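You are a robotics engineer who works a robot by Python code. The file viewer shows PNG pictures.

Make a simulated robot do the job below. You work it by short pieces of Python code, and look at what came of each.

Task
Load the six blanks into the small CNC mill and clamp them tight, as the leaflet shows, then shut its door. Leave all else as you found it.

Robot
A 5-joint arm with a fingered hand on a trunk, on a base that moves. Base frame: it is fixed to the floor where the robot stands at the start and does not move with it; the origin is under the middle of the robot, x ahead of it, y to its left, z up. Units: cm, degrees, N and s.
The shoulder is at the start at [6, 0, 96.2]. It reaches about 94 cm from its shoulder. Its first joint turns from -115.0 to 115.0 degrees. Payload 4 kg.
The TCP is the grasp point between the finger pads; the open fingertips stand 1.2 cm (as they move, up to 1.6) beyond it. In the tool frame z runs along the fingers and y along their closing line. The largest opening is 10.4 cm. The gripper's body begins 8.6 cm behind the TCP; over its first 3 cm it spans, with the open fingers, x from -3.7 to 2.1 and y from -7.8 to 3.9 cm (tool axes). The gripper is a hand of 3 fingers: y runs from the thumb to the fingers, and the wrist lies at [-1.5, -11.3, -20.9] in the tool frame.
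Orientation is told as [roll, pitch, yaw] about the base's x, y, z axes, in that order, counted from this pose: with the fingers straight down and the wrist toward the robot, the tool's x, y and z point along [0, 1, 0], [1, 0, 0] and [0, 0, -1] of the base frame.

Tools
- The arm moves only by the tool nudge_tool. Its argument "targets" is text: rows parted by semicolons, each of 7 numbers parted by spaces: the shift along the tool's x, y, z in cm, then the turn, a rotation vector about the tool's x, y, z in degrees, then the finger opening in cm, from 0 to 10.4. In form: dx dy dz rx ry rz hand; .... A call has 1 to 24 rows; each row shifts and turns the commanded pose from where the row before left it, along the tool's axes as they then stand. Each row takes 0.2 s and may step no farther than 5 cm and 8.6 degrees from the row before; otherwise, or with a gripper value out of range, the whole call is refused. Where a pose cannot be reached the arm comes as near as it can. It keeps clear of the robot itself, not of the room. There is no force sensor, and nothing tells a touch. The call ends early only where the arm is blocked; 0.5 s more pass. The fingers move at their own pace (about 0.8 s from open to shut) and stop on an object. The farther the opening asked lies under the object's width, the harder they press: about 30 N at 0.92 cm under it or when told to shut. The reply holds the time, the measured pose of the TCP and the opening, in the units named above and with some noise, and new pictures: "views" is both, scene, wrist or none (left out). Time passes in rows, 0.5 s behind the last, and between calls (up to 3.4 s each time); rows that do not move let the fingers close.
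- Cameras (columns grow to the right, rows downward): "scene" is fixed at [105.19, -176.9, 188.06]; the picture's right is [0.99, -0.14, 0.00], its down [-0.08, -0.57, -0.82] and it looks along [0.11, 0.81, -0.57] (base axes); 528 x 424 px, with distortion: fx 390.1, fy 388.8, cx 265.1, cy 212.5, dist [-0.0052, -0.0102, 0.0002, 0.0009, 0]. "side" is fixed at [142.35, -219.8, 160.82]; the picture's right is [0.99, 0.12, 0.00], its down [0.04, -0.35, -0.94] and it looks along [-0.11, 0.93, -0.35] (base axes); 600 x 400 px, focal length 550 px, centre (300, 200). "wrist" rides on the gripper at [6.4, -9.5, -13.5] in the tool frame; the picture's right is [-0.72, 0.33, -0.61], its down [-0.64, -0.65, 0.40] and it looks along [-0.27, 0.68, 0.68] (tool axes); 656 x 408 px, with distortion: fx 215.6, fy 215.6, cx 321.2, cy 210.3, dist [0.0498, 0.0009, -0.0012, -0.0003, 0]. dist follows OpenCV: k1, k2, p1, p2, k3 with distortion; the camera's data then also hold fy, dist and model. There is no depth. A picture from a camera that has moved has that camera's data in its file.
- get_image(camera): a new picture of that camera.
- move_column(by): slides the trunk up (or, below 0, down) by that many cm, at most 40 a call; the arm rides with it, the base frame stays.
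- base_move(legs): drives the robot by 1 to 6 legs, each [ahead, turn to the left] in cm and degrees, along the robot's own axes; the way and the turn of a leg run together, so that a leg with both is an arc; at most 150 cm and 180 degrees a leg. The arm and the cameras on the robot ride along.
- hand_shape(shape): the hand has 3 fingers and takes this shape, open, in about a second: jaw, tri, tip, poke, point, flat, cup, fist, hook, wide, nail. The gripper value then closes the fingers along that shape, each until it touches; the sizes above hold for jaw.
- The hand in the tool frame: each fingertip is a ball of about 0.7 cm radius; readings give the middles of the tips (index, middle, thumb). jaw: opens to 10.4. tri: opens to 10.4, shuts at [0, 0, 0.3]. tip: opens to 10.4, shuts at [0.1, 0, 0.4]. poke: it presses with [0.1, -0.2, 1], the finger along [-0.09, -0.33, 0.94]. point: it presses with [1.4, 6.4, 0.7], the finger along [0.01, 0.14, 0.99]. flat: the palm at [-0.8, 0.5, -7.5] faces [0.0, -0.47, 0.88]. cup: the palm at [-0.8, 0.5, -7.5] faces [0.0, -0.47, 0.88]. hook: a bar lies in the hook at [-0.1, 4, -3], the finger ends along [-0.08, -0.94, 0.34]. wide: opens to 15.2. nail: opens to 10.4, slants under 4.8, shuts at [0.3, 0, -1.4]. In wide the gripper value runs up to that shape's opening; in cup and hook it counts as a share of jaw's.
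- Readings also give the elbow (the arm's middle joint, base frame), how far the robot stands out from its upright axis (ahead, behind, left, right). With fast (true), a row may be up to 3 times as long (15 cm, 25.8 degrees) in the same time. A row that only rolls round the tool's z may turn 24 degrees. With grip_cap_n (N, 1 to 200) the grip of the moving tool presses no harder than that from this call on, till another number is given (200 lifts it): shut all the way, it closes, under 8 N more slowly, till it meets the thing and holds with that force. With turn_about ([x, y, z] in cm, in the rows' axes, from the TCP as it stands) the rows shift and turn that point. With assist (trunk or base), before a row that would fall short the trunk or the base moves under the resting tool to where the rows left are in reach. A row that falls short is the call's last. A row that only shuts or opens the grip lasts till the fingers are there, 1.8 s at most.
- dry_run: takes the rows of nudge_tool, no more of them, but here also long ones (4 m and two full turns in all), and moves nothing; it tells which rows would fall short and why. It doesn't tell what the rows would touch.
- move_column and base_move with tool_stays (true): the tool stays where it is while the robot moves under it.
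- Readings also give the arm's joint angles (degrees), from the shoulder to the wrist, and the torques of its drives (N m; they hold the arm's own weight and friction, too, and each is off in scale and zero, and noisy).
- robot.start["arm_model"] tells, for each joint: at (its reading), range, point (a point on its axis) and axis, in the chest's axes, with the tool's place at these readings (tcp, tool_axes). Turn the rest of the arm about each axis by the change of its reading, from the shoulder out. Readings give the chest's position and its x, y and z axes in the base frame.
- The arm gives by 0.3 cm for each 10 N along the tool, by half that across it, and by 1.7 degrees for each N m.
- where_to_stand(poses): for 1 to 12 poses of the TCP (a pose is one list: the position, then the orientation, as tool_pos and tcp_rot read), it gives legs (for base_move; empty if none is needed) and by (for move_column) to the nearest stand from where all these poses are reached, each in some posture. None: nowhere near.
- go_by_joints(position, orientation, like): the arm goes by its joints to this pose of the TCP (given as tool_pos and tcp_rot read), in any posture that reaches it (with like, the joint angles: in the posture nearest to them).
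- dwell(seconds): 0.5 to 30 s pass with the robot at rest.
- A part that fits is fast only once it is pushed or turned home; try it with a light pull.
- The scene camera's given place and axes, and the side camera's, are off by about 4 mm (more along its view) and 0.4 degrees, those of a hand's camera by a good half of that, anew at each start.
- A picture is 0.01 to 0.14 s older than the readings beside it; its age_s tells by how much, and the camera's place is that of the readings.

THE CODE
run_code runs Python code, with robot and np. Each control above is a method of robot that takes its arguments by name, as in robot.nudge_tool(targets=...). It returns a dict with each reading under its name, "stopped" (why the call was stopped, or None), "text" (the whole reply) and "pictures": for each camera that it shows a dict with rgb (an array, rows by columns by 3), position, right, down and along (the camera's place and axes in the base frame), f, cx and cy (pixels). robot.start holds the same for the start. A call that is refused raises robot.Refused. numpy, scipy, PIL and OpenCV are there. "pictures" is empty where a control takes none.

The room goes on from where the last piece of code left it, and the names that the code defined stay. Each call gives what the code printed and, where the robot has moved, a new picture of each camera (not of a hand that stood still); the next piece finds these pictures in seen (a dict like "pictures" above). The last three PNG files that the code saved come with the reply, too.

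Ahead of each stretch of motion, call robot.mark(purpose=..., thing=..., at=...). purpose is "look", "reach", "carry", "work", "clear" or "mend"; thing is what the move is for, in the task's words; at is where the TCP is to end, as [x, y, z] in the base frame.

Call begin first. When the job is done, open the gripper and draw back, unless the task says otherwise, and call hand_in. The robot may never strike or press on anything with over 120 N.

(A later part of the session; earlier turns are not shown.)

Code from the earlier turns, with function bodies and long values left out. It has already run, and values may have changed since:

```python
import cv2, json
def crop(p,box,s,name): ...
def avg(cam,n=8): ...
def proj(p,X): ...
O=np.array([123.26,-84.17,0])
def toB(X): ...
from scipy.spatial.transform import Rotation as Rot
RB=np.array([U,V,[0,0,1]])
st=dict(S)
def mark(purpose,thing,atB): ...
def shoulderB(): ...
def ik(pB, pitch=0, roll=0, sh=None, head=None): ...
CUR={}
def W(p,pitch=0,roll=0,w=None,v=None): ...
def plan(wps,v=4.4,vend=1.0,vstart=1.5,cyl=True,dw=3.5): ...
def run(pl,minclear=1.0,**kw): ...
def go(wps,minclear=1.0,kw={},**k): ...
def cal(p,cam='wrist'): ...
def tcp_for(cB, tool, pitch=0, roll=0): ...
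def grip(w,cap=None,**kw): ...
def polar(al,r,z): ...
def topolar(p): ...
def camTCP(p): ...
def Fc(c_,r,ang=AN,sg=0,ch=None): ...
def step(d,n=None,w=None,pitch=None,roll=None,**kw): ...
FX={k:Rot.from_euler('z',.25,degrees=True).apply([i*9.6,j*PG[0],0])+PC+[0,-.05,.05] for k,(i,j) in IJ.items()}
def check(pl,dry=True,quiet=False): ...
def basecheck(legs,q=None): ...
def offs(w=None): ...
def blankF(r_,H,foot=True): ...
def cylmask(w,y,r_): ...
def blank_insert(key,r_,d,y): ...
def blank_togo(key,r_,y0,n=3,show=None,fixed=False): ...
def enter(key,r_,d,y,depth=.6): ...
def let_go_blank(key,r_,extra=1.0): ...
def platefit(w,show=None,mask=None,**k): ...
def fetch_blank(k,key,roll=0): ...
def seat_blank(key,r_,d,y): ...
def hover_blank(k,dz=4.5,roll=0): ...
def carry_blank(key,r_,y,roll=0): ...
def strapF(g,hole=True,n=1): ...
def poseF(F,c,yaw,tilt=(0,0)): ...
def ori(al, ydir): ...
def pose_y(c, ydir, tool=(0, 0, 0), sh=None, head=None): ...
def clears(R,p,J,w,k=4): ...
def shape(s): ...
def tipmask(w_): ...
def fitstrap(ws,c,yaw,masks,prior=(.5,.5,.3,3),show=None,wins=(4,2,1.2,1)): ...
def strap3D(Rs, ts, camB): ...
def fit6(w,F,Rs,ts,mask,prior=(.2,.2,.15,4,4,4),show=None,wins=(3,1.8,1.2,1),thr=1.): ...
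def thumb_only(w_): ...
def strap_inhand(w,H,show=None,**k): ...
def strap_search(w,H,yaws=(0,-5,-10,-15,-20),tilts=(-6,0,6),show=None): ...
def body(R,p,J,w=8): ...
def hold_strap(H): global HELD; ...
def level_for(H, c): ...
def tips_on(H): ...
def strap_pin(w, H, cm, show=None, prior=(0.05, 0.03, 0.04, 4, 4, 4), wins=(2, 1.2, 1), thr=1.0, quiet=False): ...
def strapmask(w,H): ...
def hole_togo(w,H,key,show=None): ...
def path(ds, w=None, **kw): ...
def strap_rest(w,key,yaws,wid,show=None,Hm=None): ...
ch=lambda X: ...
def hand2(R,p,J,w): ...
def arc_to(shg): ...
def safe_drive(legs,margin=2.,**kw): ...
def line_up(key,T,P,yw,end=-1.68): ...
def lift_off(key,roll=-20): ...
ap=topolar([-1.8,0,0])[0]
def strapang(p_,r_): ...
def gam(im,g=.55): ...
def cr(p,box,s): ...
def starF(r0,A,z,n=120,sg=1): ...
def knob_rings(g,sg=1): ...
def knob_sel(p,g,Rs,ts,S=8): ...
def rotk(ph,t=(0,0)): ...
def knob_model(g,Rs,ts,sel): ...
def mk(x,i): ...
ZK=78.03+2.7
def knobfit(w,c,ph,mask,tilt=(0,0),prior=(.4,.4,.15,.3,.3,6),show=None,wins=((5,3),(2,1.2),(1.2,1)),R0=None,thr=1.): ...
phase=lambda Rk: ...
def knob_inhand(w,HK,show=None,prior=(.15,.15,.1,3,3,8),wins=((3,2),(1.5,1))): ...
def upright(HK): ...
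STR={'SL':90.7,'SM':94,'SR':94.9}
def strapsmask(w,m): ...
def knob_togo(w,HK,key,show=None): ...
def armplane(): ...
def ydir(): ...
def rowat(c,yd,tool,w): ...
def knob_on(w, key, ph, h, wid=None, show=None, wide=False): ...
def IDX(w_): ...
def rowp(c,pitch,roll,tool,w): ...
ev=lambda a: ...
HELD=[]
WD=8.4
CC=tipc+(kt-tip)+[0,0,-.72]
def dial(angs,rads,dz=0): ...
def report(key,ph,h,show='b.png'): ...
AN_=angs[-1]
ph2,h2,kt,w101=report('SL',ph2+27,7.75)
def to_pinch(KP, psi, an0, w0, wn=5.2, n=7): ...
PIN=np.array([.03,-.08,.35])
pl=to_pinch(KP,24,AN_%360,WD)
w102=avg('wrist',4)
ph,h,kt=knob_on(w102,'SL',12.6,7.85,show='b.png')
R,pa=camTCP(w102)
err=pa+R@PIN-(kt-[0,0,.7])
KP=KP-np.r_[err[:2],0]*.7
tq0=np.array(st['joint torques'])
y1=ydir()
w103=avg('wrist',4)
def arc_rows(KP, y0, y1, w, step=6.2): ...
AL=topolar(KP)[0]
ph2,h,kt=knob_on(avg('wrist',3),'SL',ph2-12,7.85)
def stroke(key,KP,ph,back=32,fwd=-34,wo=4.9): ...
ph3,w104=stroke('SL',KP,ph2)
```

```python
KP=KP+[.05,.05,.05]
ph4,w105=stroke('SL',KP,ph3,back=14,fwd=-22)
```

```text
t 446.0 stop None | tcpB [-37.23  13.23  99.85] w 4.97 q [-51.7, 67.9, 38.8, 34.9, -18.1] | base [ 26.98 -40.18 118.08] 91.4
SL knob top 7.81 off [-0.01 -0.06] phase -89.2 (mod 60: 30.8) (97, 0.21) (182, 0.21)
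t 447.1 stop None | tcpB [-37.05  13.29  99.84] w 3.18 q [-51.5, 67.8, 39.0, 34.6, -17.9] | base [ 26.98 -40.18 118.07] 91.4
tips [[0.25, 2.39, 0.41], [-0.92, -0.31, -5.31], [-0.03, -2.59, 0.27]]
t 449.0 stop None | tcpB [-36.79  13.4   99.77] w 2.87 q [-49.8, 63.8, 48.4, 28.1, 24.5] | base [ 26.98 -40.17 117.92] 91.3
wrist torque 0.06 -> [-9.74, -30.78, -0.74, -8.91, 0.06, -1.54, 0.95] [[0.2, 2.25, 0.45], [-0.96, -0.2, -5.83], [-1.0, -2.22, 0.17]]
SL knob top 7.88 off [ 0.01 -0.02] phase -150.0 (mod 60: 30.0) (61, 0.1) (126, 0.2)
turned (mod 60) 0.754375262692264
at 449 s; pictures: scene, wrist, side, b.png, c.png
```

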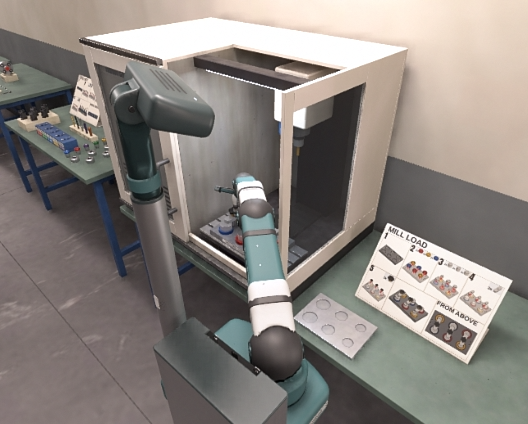

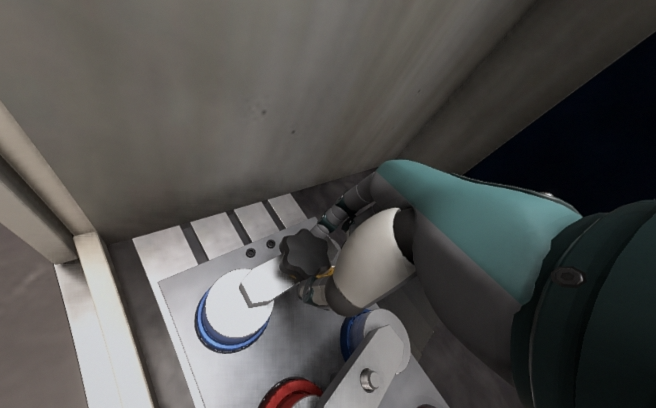

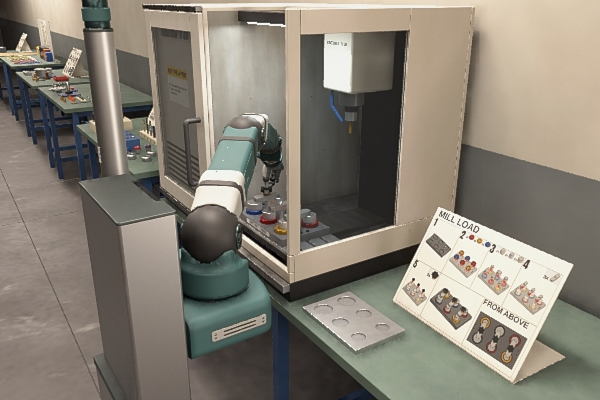

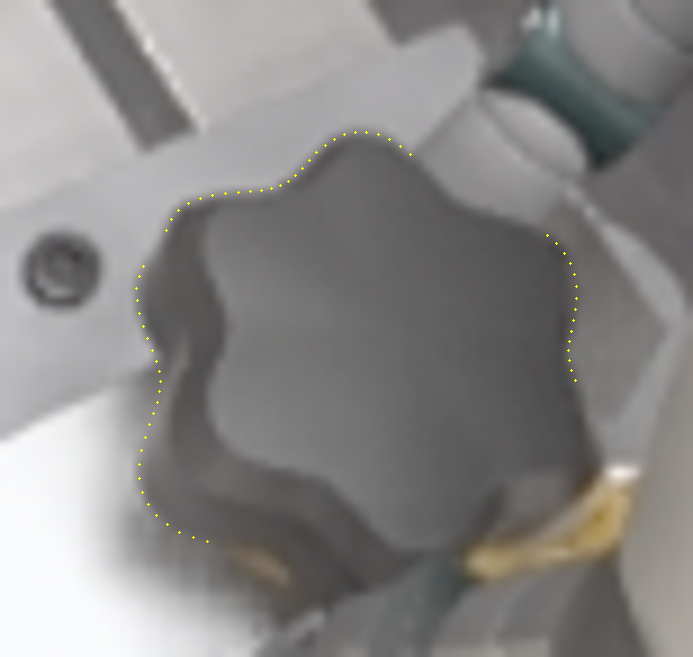

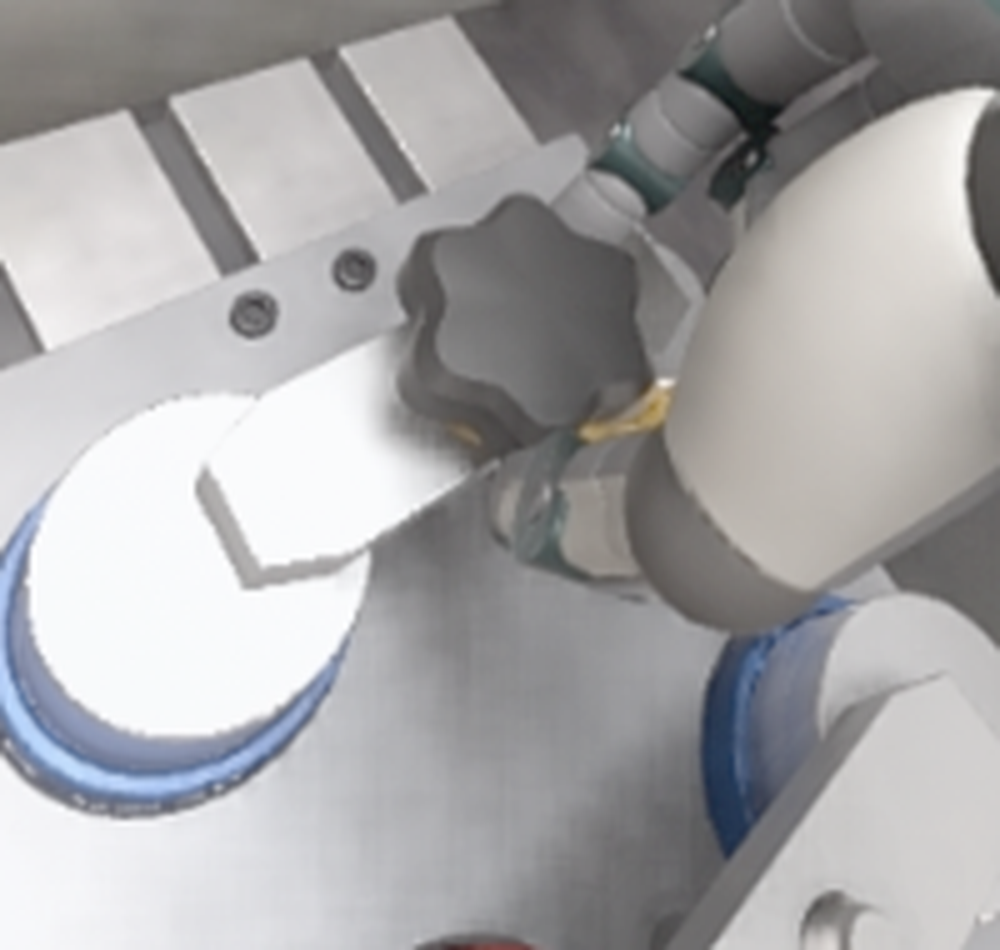

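```python
def leave_knob(key,KP):
    y=ydir();mark('clear','star knob',KP+[0,0,5]);r0=rowat(KP,y+3,PIN,4.2);r1=rowat(KP,y+6,PIN,5.2);run([r0,r1,rowat(KP+[0,0,.6],y+8,PIN,5.4)],minclear=1)
    a,r=topolar(CUR['p']);go([W(CUR['p']+[0,0,2.2],CUR['pitch']*.7,CUR['roll']*.7),W(polar(a,r-4,106),0,0)],vstart=1.5,vend=2.5)
    w=avg('wrist',4);crop(w,(190,130,400,408),4,'c.png');return w
def strap_check(w,key,show='a.png'):
    m=thumb_only(5.4).copy();m2=strapsmask(w,tipmask(5.4).copy());K=cv2.convexHull(proj(cal(w),O+(np.vstack([Fc([0,0,z],r_)[0] for z,r_ in((.2,2.4),(-1.3,2.4),(-2.8,1.3))])+FX[key]+[0,0,7.85])@RB).round().astype(np.int32))
    for mm in (m,m2): cv2.fillConvexPoly(mm,K,1)
    P,x,e=platefit(w,mask=m2);ts=P[key]+[0,0,5.07];Rs=rotk(STR[key]);R2,t2,e2=fit6(w,strap3D(Rs,ts,toB(w['position'])),Rs,ts,m,prior=(.12,.12,.1,.3,.3,6),wins=(4,2,1.2),show=show);print(key,'strap yaw %.1f'%(phase(R2)-x[5]),t2-P[key],e2)
w106=leave_knob('SL',KP);strap_check(w106,'SL');knob_on(w106,'SL',30,7.85,show='b.png')
```

```text
t 450.8 stop None | tcpB [-37.15  13.28 100.39] w 5.49 q [-50.1, 65.9, 42.5, 33.4, 15.2] | base [ 26.98 -40.18 118.  ] 91.4
t 452.4 stop None | tcpB [-34.01  10.85 106.18] w 5.49 q [-50.7, 53.5, 55.9, 33.6, 0.1] | base [ 26.98 -40.18 118.  ] 91.4
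SL strap yaw 90.5 [-0.13  0.06  5.06] (65, 0.16)
SL knob top 7.79 off [-0.06 -0.02] phase 30.3 (mod 60: 30.3) (140, 0.1) (248, 0.1)
at 452 s; pictures: scene, wrist, side, c.png, a.png, b.png
```

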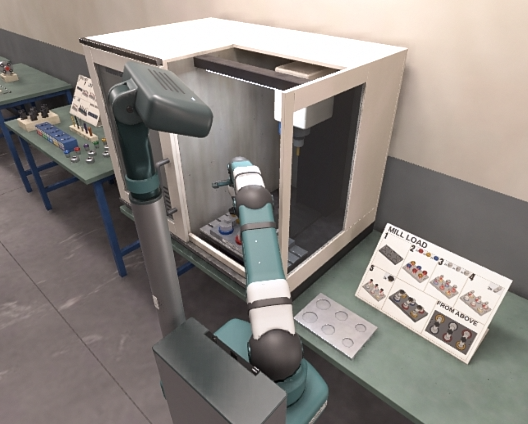

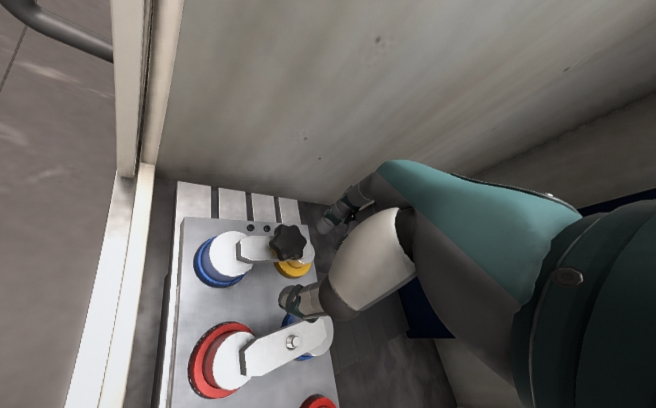

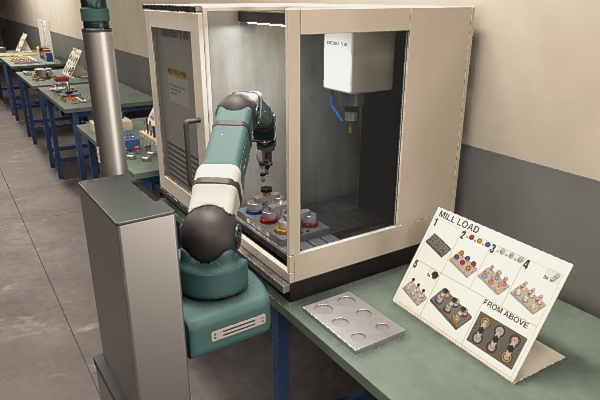

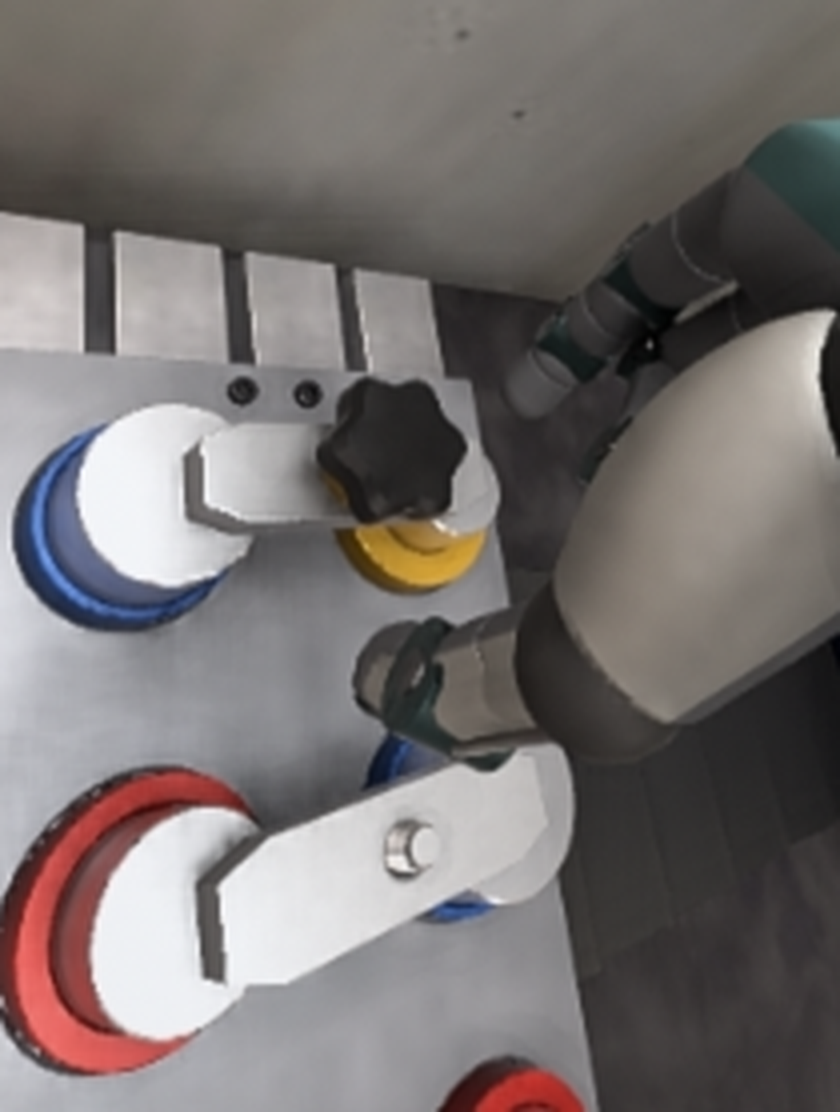

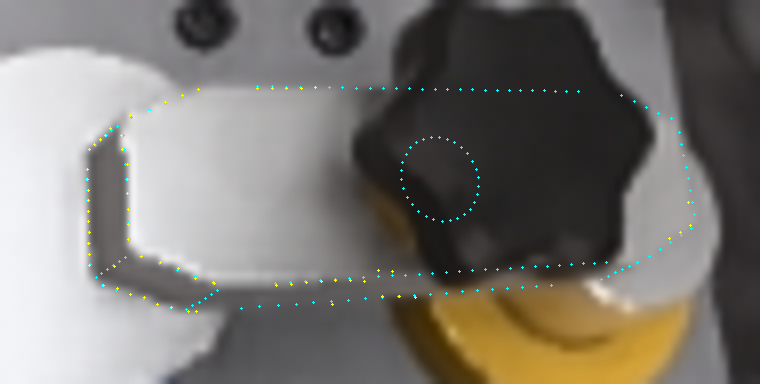

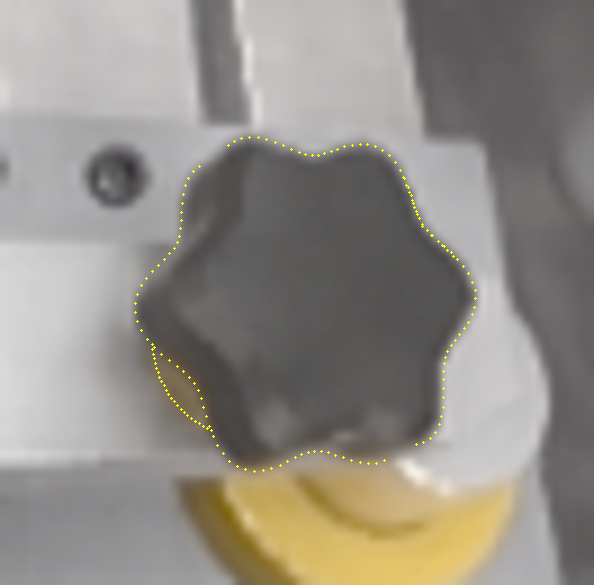

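```python
KCc=np.array([23.2,62.6,ZK]);KB=np.array([11.5,62.3,ZK]);a0,r0=topolar(CUR['p']);mark('reach','star knob',KCc+[0,0,3])
pl=plan([W(polar(a0,50,110),2,-6),W(polar(ap+2,33.5,112.5),11,-10),W(polar(ap-16,34.3,113),10,-14),W(polar(95,36,113),7,-20,w=5.4)],vstart=2.5,vend=1.5);print(check(pl));run(pl,minclear=2.5)
safe_drive([[32.6,-1.5]],3);print(shoulderB(),topolar(CUR['p']))
def hover_knob(K,psi=20):
    al=topolar(K)[0];g,pi_,ro,al=pose_y(K+[0,-.3,3.0],al+psi,PIN);a_,r_=topolar(g);mark('reach','star knob',g)
    pl=plan([W(polar(a_,48,110.5),2,ro),W(polar(a_,r_-5,102),pi_,ro),W(polar(a_,r_-1,90),pi_,ro),W(g,pi_,ro,v=2.2)],vend=.8);print(check(pl));return pl,pi_,ro
pl,pi_,ro=hover_knob(KCc);k=pl[-1];print(clears(k['R'],k['p']+[0,0,-3.7],ik(k['p']+[0,0,-3.7],pi_,ro)[2],5.2))
```

```text
17 rows; q [-51. -15.  68.  16. -20.] [ -3.  47. 138.  31.  -1.] ok clear 3.8 ('right wall', 'finger', 10) every row is in reach
(True, np.float64(3.8178697646823814))
t 457.0 stop None | tcpB [ 23.87   1.57 113.26] w 5.48 q [-2.9, -13.3, 136.8, 26.5, -20.4] | base [ 26.98 -40.18 118.  ] 91.4
end [26.61 -7.58 89.9 ] legs clear 7.3 arm clear (np.float64(6.996895925887164), 'leaflet', 'finger')
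t 459.3 stop None | tcpB [ 24.15  33.62 113.26] w 5.48 q [-2.9, -13.3, 136.8, 26.5, -20.4] | base [ 26.62  -8.48 118.05] 90.3
[ 26.37  -2.31 118.05] (np.float64(93.71042759561895), np.float64(35.89245375732723))
14 rows; q [ -3. -10.  90.  -8. -25.] [ -3.  58. 134.  25. -21.] ok clear 1.4 ('wall', 'finger', 13) every row is in reach
(True, np.float64(1.4397915920271345))
[(('wall', 'finger'), 1.5), (('leaflet', 'fore'), 2.8), (('wall', 'palm'), 3.2), (('leaflet', 'wrist'), 6.4)]
at 459 s; pictures: scene, wrist, side
```

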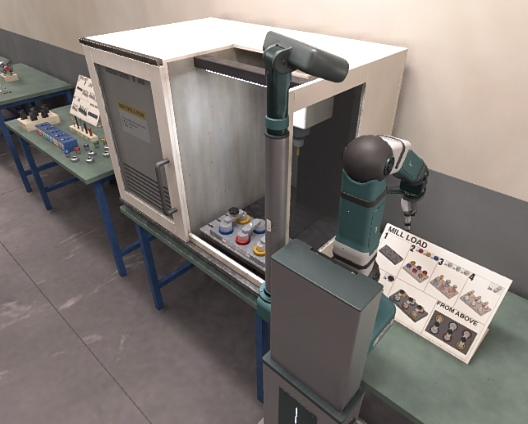

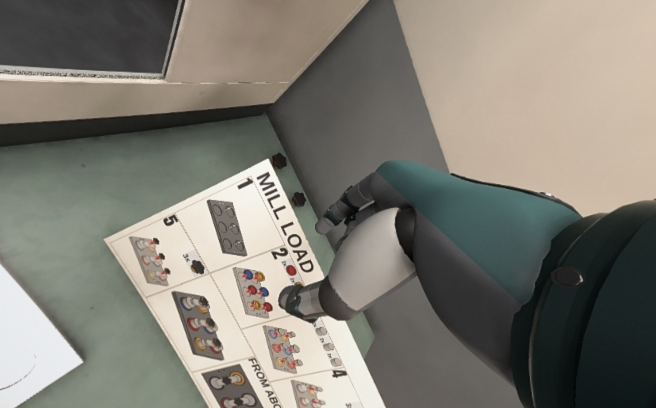

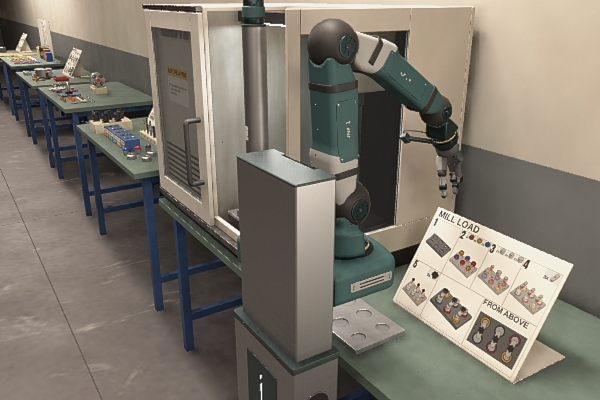

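```python
run(pl,minclear=1.3)
w107=avg('wrist',5);print('offs',offs(w107),st['joint torques'][:4])
Rk,tk,e=knobfit(w107,KCc,0,tipmask(5.4),show='b.png');print(tk,phase(Rk),e);KCc=tk
```

```text
t 462.5 stop None | tcpB [23.31 62.43 84.01] w 5.48 q [-2.5, 58.1, 90.0, -7.7, -25.2] | base [ 26.62  -8.49 118.05] 90.4
offs [ 0.13  0.11 -0.07] [-0.11, -25.21, -0.85, -5.28]
[23.22 62.81 80.54] 0.13745380980517655 (158, 0.11)
at 462 s; pictures: scene, wrist, side, b.png
```

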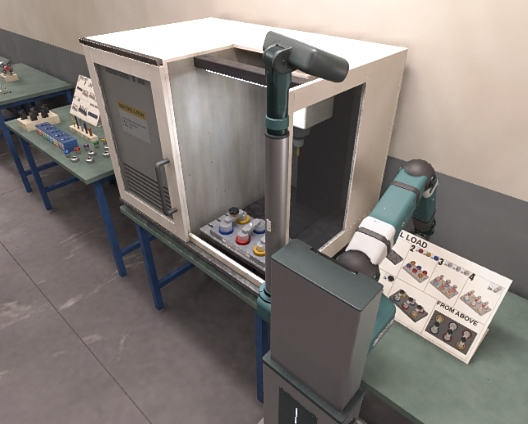

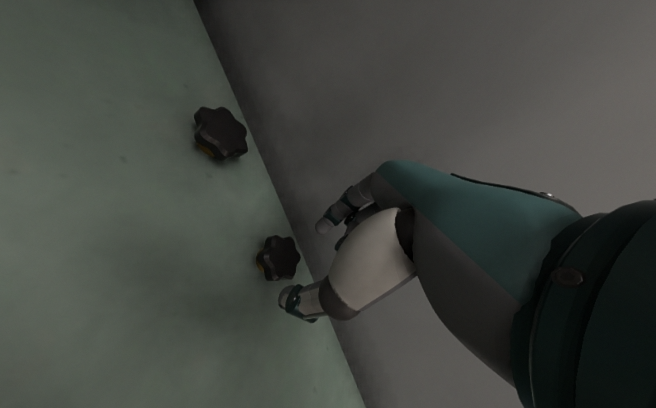

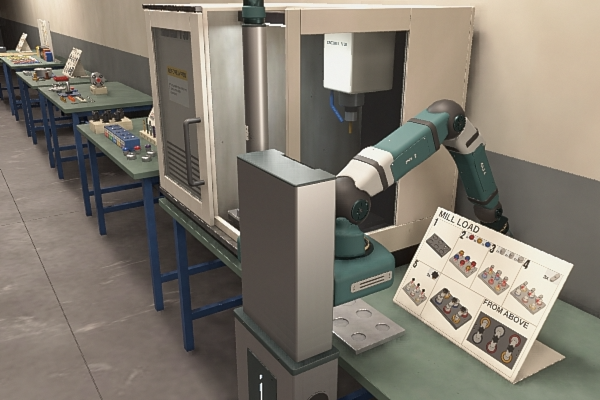

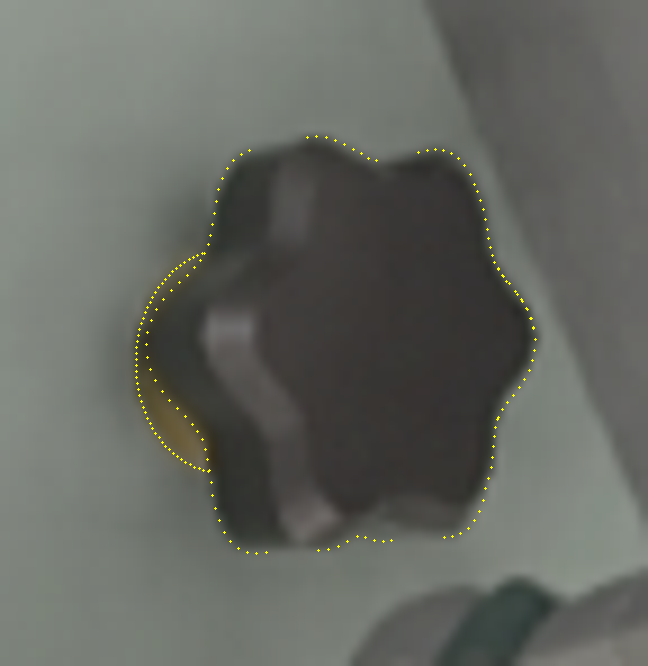

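```python
def take_knob(K,ph,of):
    pi_,ro=CUR['pitch'],CUR['roll'];g=tcp_for(np.r_[K[:2]-of[:2]*.6,ZK-.76-.04],PIN,pi_,ro);mark('reach','star knob',g)
    go([W(g+[0,0,1.2],pi_,ro,v=1.8),W(g,pi_,ro,v=1,w=5.2)],vend=.5,minclear=1.0)
    w=avg('wrist',4);Rk,tk,e=knobfit(w,K,ph,tipmask(5.2),prior=(.3,.3,.1,.3,.3,2));R,pa=camTCP(w);mid=pa+R@PIN-tk;print(tk,e,'pinch rel',mid,st['joint torques'][:4])
    if np.hypot(*mid[:2])>.17 or abs(mid[2]+.73)>.2: step([-mid[0],-mid[1],-.73-mid[2]],1,w=4.7)
    grip(2.4,14);w=avg('wrist',4);R,pa=camTCP(w)
    HK=(R.T@rotk(phase(Rk)),PIN+R.T@[0,0,.73]);return knob_inhand(w,HK,show='a.png',prior=(.2,.2,.1,1,1,12),wins=((4,3),(2,1.2),(1.2,1)))
HK=take_knob(KCc,0,np.array([.13,.11,0]))
```

```text
t 463.5 stop None | tcpB [23.12 62.71 80.44] w 5.12 q [-2.6, 63.7, 86.3, -9.7, -25.1] | base [ 26.62  -8.49 118.05] 90.4
[23.28 62.57 80.76] (121, 0.18) pinch rel [-0.04  0.06 -0.77] [-0.21, -25.13, -0.79, -5.64]
t 464.6 stop None | tcpB [23.17 62.76 80.29] w 3.78 q [-2.6, 63.9, 86.1, -9.6, -25.1] | base [ 26.62  -8.49 118.05] 90.4
tips [[0.07, 2.51, 0.37], [-0.95, -0.39, -5.26], [-0.07, -2.8, 0.31]]
knob in tool [-0.17 -0.17 -0.49] pinch in knob [-0.05  0.15 -0.85] turned [-0.6  0.9 -0.9] phase -0.8 axis lean [0.9 0.6] (107, 0.1)
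at 465 s; pictures: scene, wrist, side, a.png
```

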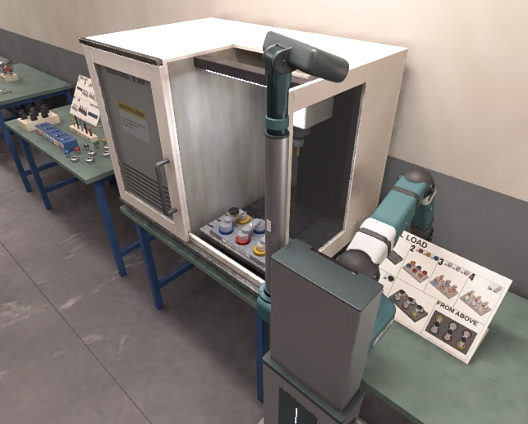

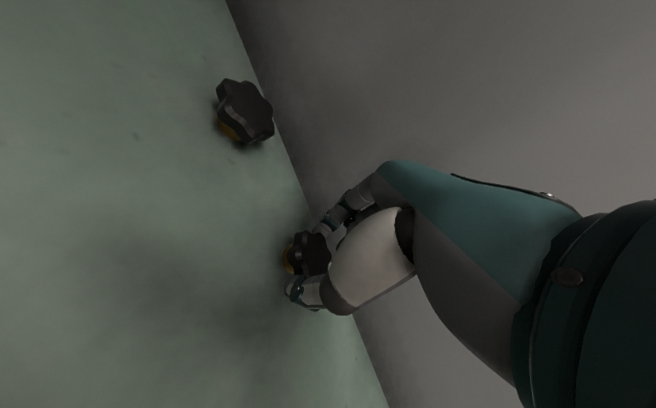

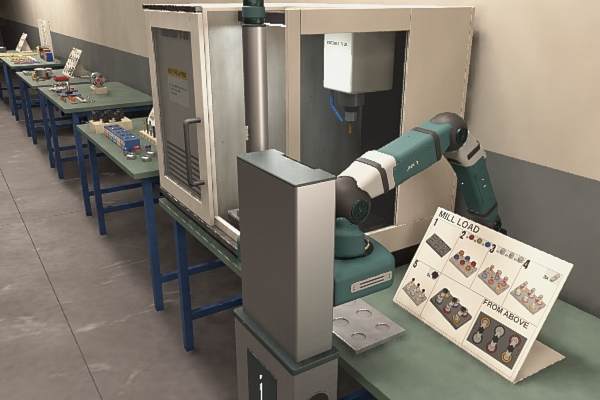

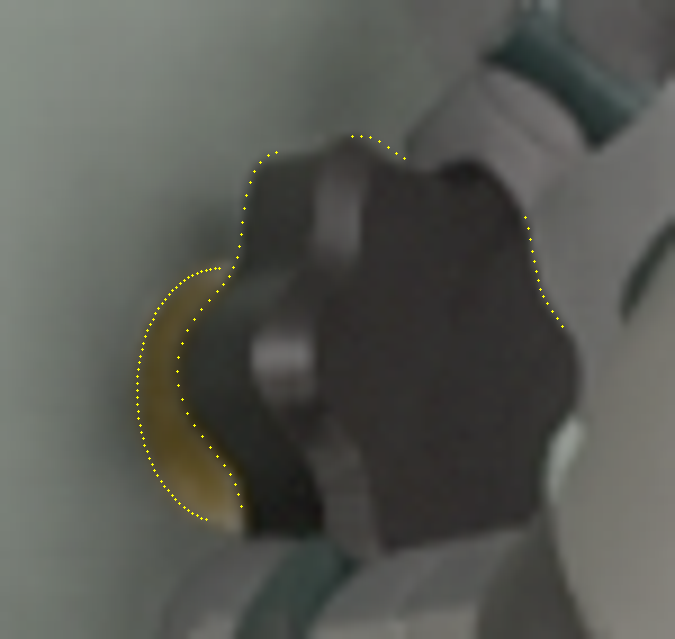

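```python
def lift_over(key,aend=92):
    global HELD
    HELD=[(HK[1]+HK[0]@[0,0,-.6],2.3),(HK[1]+HK[0]@[0,0,-1.8],1.4)];a_,r_=topolar(CUR['p']);pi_,ro=CUR['pitch'],CUR['roll'];mark('carry','star knob',FX[key]+[0,0,9])
    pl=plan([W(CUR['p']+[0,-.1,1.3],pi_,ro,v=1),W(polar(a_,r_-1,90),pi_,ro),W(polar(a_,r_-5,102.5),pi_,ro),W(polar(a_,49,111.5),1,ro),W(polar(aend,35.5,113.5),7,ro)],vstart=.5,vend=1.5);print(check(pl));run(pl,minclear=1.2)
lift_over('SM',94)
def knob_search(w,HK,turns=(0,-12,-24,12),show='b.png'):
    R,pa=camTCP(w);m=thumb_only(3.5).copy();cv2.circle(m,(320,229),9,1,-1);best=[]
    for t in turns:
        Rk,tk,e=knobfit(w,pa+R@HK[1],0,m,R0=R@HK[0]@rotk(t),prior=(.15,.15,.1,3,3,8),wins=((3,2),(1.5,1)));best.append((e[0]/(e[1]+.1),Rk,tk))
    _,Rk,tk=max(best,key=lambda t:t[0]);H2=knob_inhand(w,(R.T@Rk,R.T@(tk-pa)),show=show,prior=(.05,.05,.05,2,2,3),wins=((1.5,1),));print('since before',Rot.from_matrix(HK[0].T@H2[0]).as_rotvec(degrees=True).round(1),st['width']);return H2
w108=avg('wrist',4);HK=knob_search(w108,HK)
legs=arc_to([18,-39.8]);print(legs);basecheck(legs)
```

```text
15 rows; q [ -4. -14.  87.  -9. -25.] [ -3.  63. 137.  27. -25.] ok clear 1.7 ('wall', 'finger', 0) every row is in reach
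(True, np.float64(1.7421528922835137))
t 468.1 stop None | tcpB [ 24.09  33.09 113.69] w 3.7 q [-3.5, -14.8, 137.2, 27.3, -25.5] | base [ 26.62  -8.49 118.05] 90.4
knob in tool [-0.17 -0.19 -0.55] pinch in knob [-0.05  0.18 -0.91] turned [-0.1 -0.1  0. ] phase -0.5 axis lean [-1.1 10.6] (95, 0.11)
since before [-0.6 -1.  -1. ] 3.7
[[np.float64(-38.805661155233224), np.float64(-38.5791695955956)]]
end [ 14.29 -44.52  51.82] legs clear 7.6 arm clear (np.float64(8.940279713939027), 'leaflet', 'finger')
at 468 s; pictures: scene, wrist, side, b.png
```

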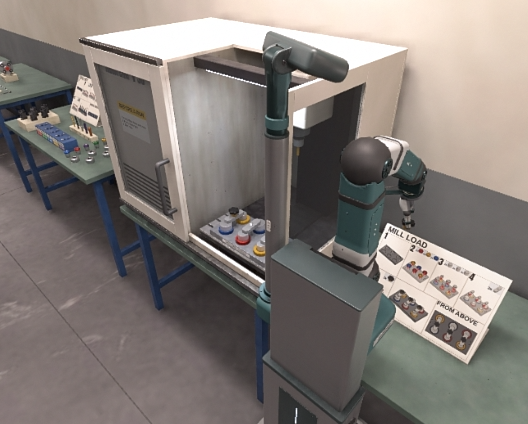

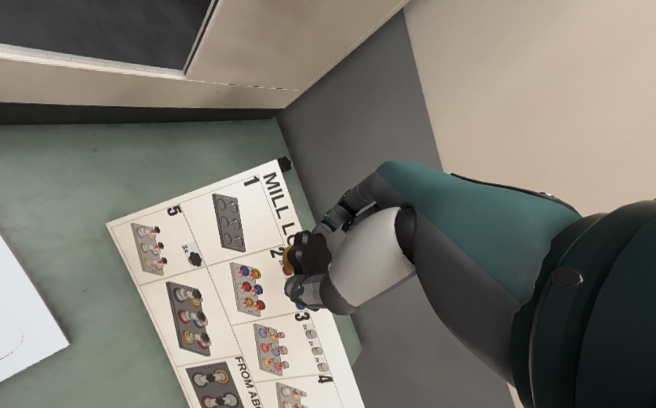

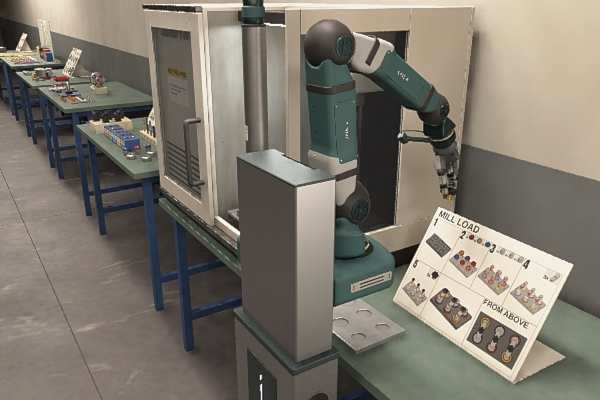

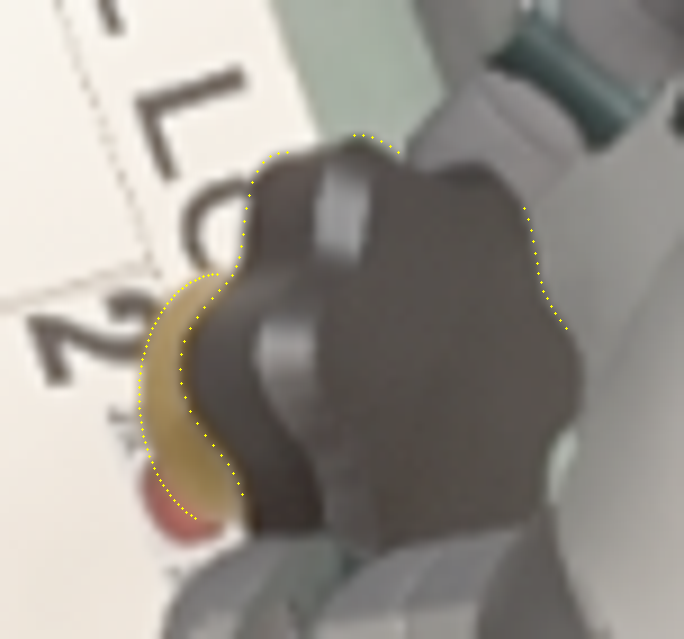

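```python
safe_drive(arc_to([19.5,-39]),3);ap=topolar([-1.8,0,0])[0];print(shoulderB(),topolar([-1.8,0,0]),topolar(CUR['p']))
def carry_knob(key):
    p2,r2=upright(HK);g=tcp_for(FX[key]+[0,0,6.1+.8+2.7],HK[1],p2,r2);al,r=topolar(g);a_=topolar(CUR['p'])[0];print(p2,r2,g)
    pl=plan(([W(polar(ap-18,34,113.3),10,-22)] if a_<ap-28 else [])+[W(polar(ap+1,33.4,112.8),11,-22),W(polar(al,48,110),0,r2),W(polar(al,r-3,105),p2,r2),W(g,p2,r2,v=1.6)],vstart=1.5,vend=.5);print(check(pl))
    mark('carry','star knob',g);run(pl,minclear=2.2)
KNOBS={'SL':7.8};_sm=strapsmask
def strapsmask(w,m):
    m=_sm(w,m);p=cal(w)
    for k,h in KNOBS.items():
        X=O+(np.vstack([Fc([0,0,z],r_)[0] for z,r_ in((.2,2.4),(-1.3,2.4),(-2.8,1.3))])+FX[k]+[0,0,h])@RB
        if ((X-p['position'])@p['along']).min()>2: cv2.fillConvexPoly(m,cv2.convexHull(np.clip(proj(p,X),-2000,2000).round().astype(np.int32)),1)
    return m
carry_knob('SM')
w109=avg('wrist',4);HK=knob_search(w109,HK);d,P,up=knob_togo(w109,HK,'SM',show='c.png')
```

```text
end [ 16.23 -44.03  57.03] legs clear 7.6 arm clear (np.float64(8.940279713939027), 'leaflet', 'finger')
t 470.7 stop None | tcpB [ 36.71  -7.57 113.77] w 3.7 q [-3.5, -14.5, 137.0, 27.6, -25.5] | base [ 16.33 -43.47 118.11] 57.6
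[ 19.44 -38.57 118.11] (np.float64(118.84499502212182), np.float64(44.03539489908726)) (np.float64(61.02186532615956), np.float64(35.464252244909794))
-3.960371098422037 -25.059306336073735 [-27.76  13.1  101.48]
22 rows; q [-75. -15.  81.  11. -25.] [ -7.  45. 138.  31. -22.] ok clear 4.1 ('right wall', 'palm', 7) every row is in reach
(True, np.float64(4.124040645347126))
t 476.1 stop None | tcpB [-27.81  13.1  101.51] w 3.69 q [-75.1, 44.4, 81.6, 12.9, -25.1] | base [ 16.34 -43.44 118.11] 57.5
knob in tool [-0.19 -0.15 -0.53] pinch in knob [-0.06  0.13 -0.9 ] turned [ 0.1  0.  -0.2] phase 37.4 axis lean [ 0.6 -0.2] (96, 0.1)
since before [ 0.5  0.4 -0.5] 3.69
SM hub foot to stud top [ 0.12  0.04 -0.82] plate [ 0.01 -0.05  0.11 -0.41 -0.23  0.42] (273, 0.12)
at 476 s; pictures: scene, wrist, side, b.png, c.png, a.png
```

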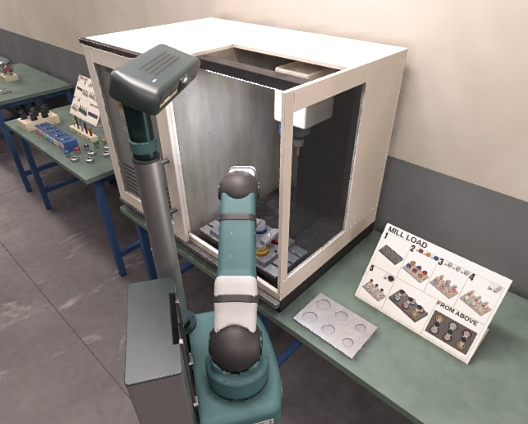

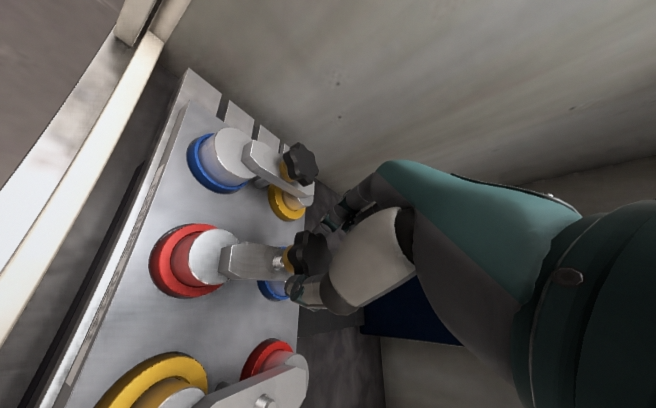

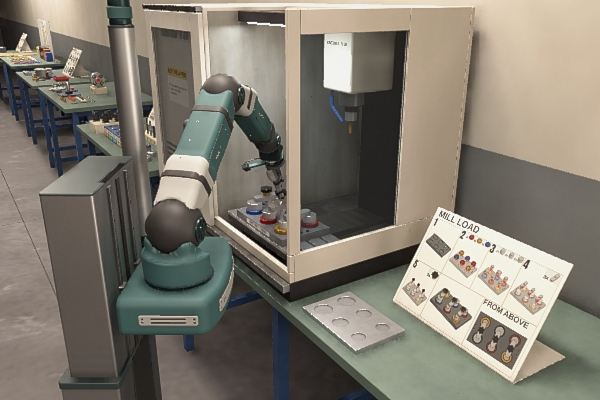

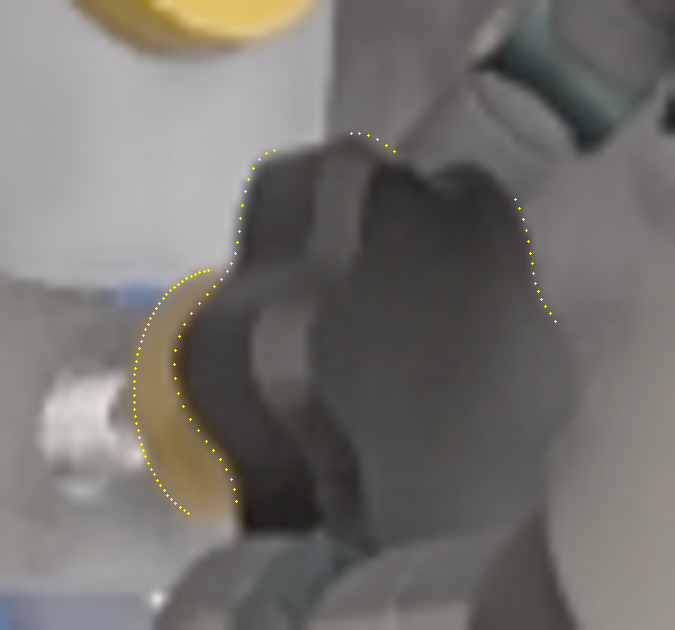

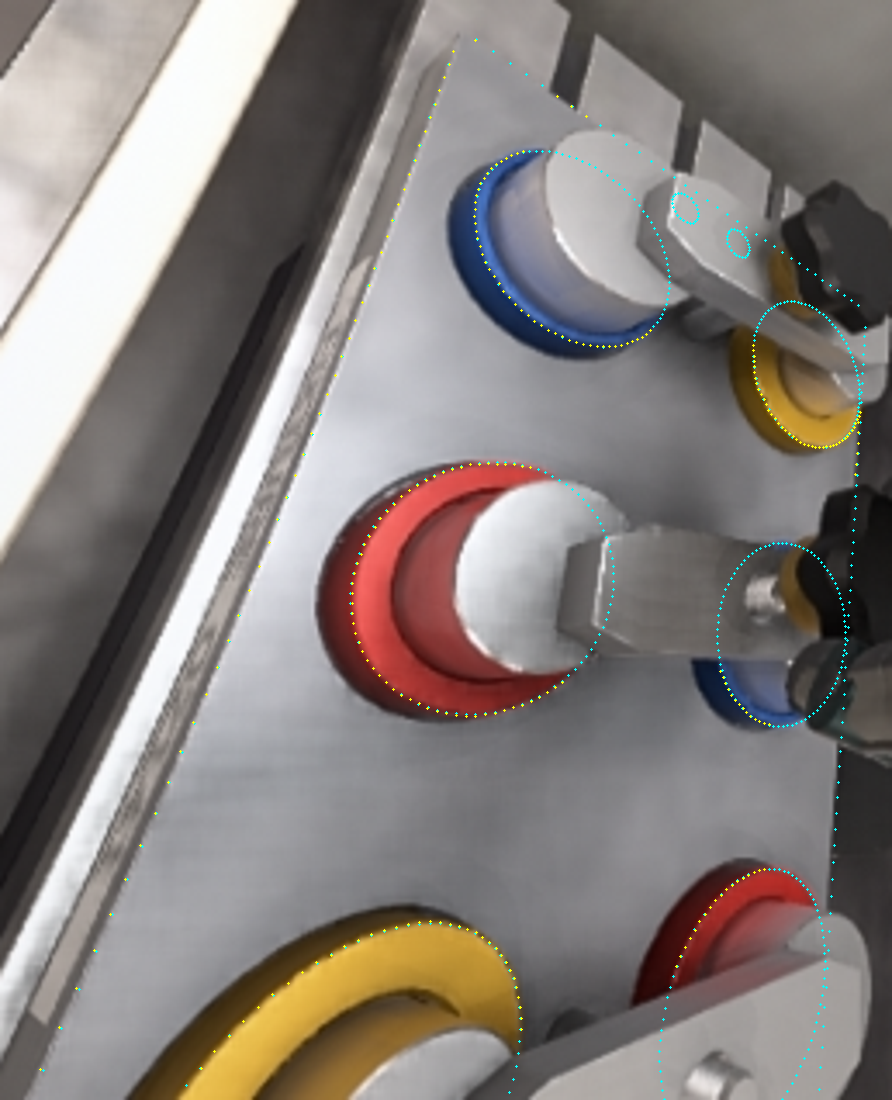

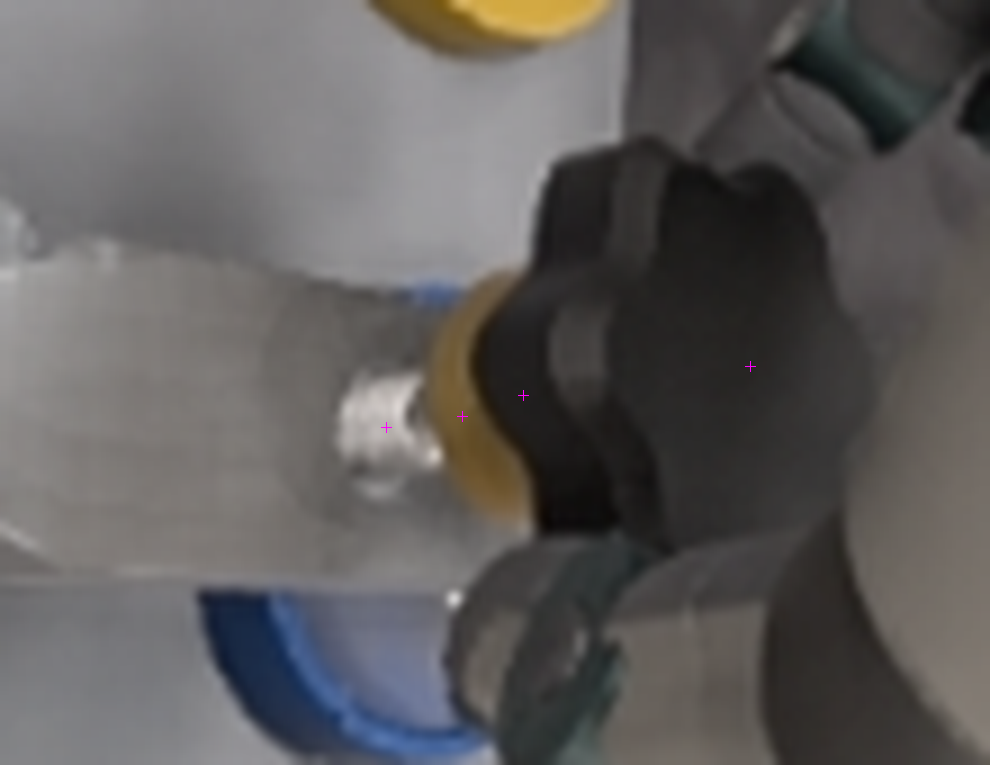

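```python
t0=np.array(st['joint torques'])
path([[d[0]-.02,d[1],d[2]+.4],[d[0]-.02,d[1],d[2]+.05],[d[0]-.02,d[1],d[2]-.25],[d[0]-.02,d[1],d[2]-.45]])
w110=avg('wrist',4);HK2=knob_inhand(w110,HK,show='b.png',prior=(.15,.15,.15,4,4,4));d,P,up=knob_togo(w110,HK2,'SM');print(np.array(st['joint torques'])-t0,offs(w110))
ph,h,kt=knob_on(w110,'SM',37.4,8.45)
```

```text
t 477.3 stop None | tcpB [-27.55  12.94 100.41] w 3.67 q [-75.0, 45.3, 82.1, 11.6, -25.2] | base [ 16.34 -43.44 118.11] 57.5
knob in tool [-0.21 -0.15 -0.56] pinch in knob [-0.06  0.14 -0.92] turned [-1.1  0.4 -0. ] phase 37.3 axis lean [0.1 0.7] (94, 0.17)
SM hub foot to stud top [-0.03  0.22  0.22] plate [ 0.03  0.13  0.05 -0.34 -0.33  0.28] (241, 0.19)
[ 2.24  3.57  0.23  1.09 -0.01 -0.09 -0.13] [ 0.03 -0.12  0.22]
SM knob top 8.42 off [-0.01 -0.05] phase 36.7 (mod 60: 36.7) (95, 0.19) (240, 0.19)
at 477 s; pictures: scene, wrist, side, b.png, a.png
```

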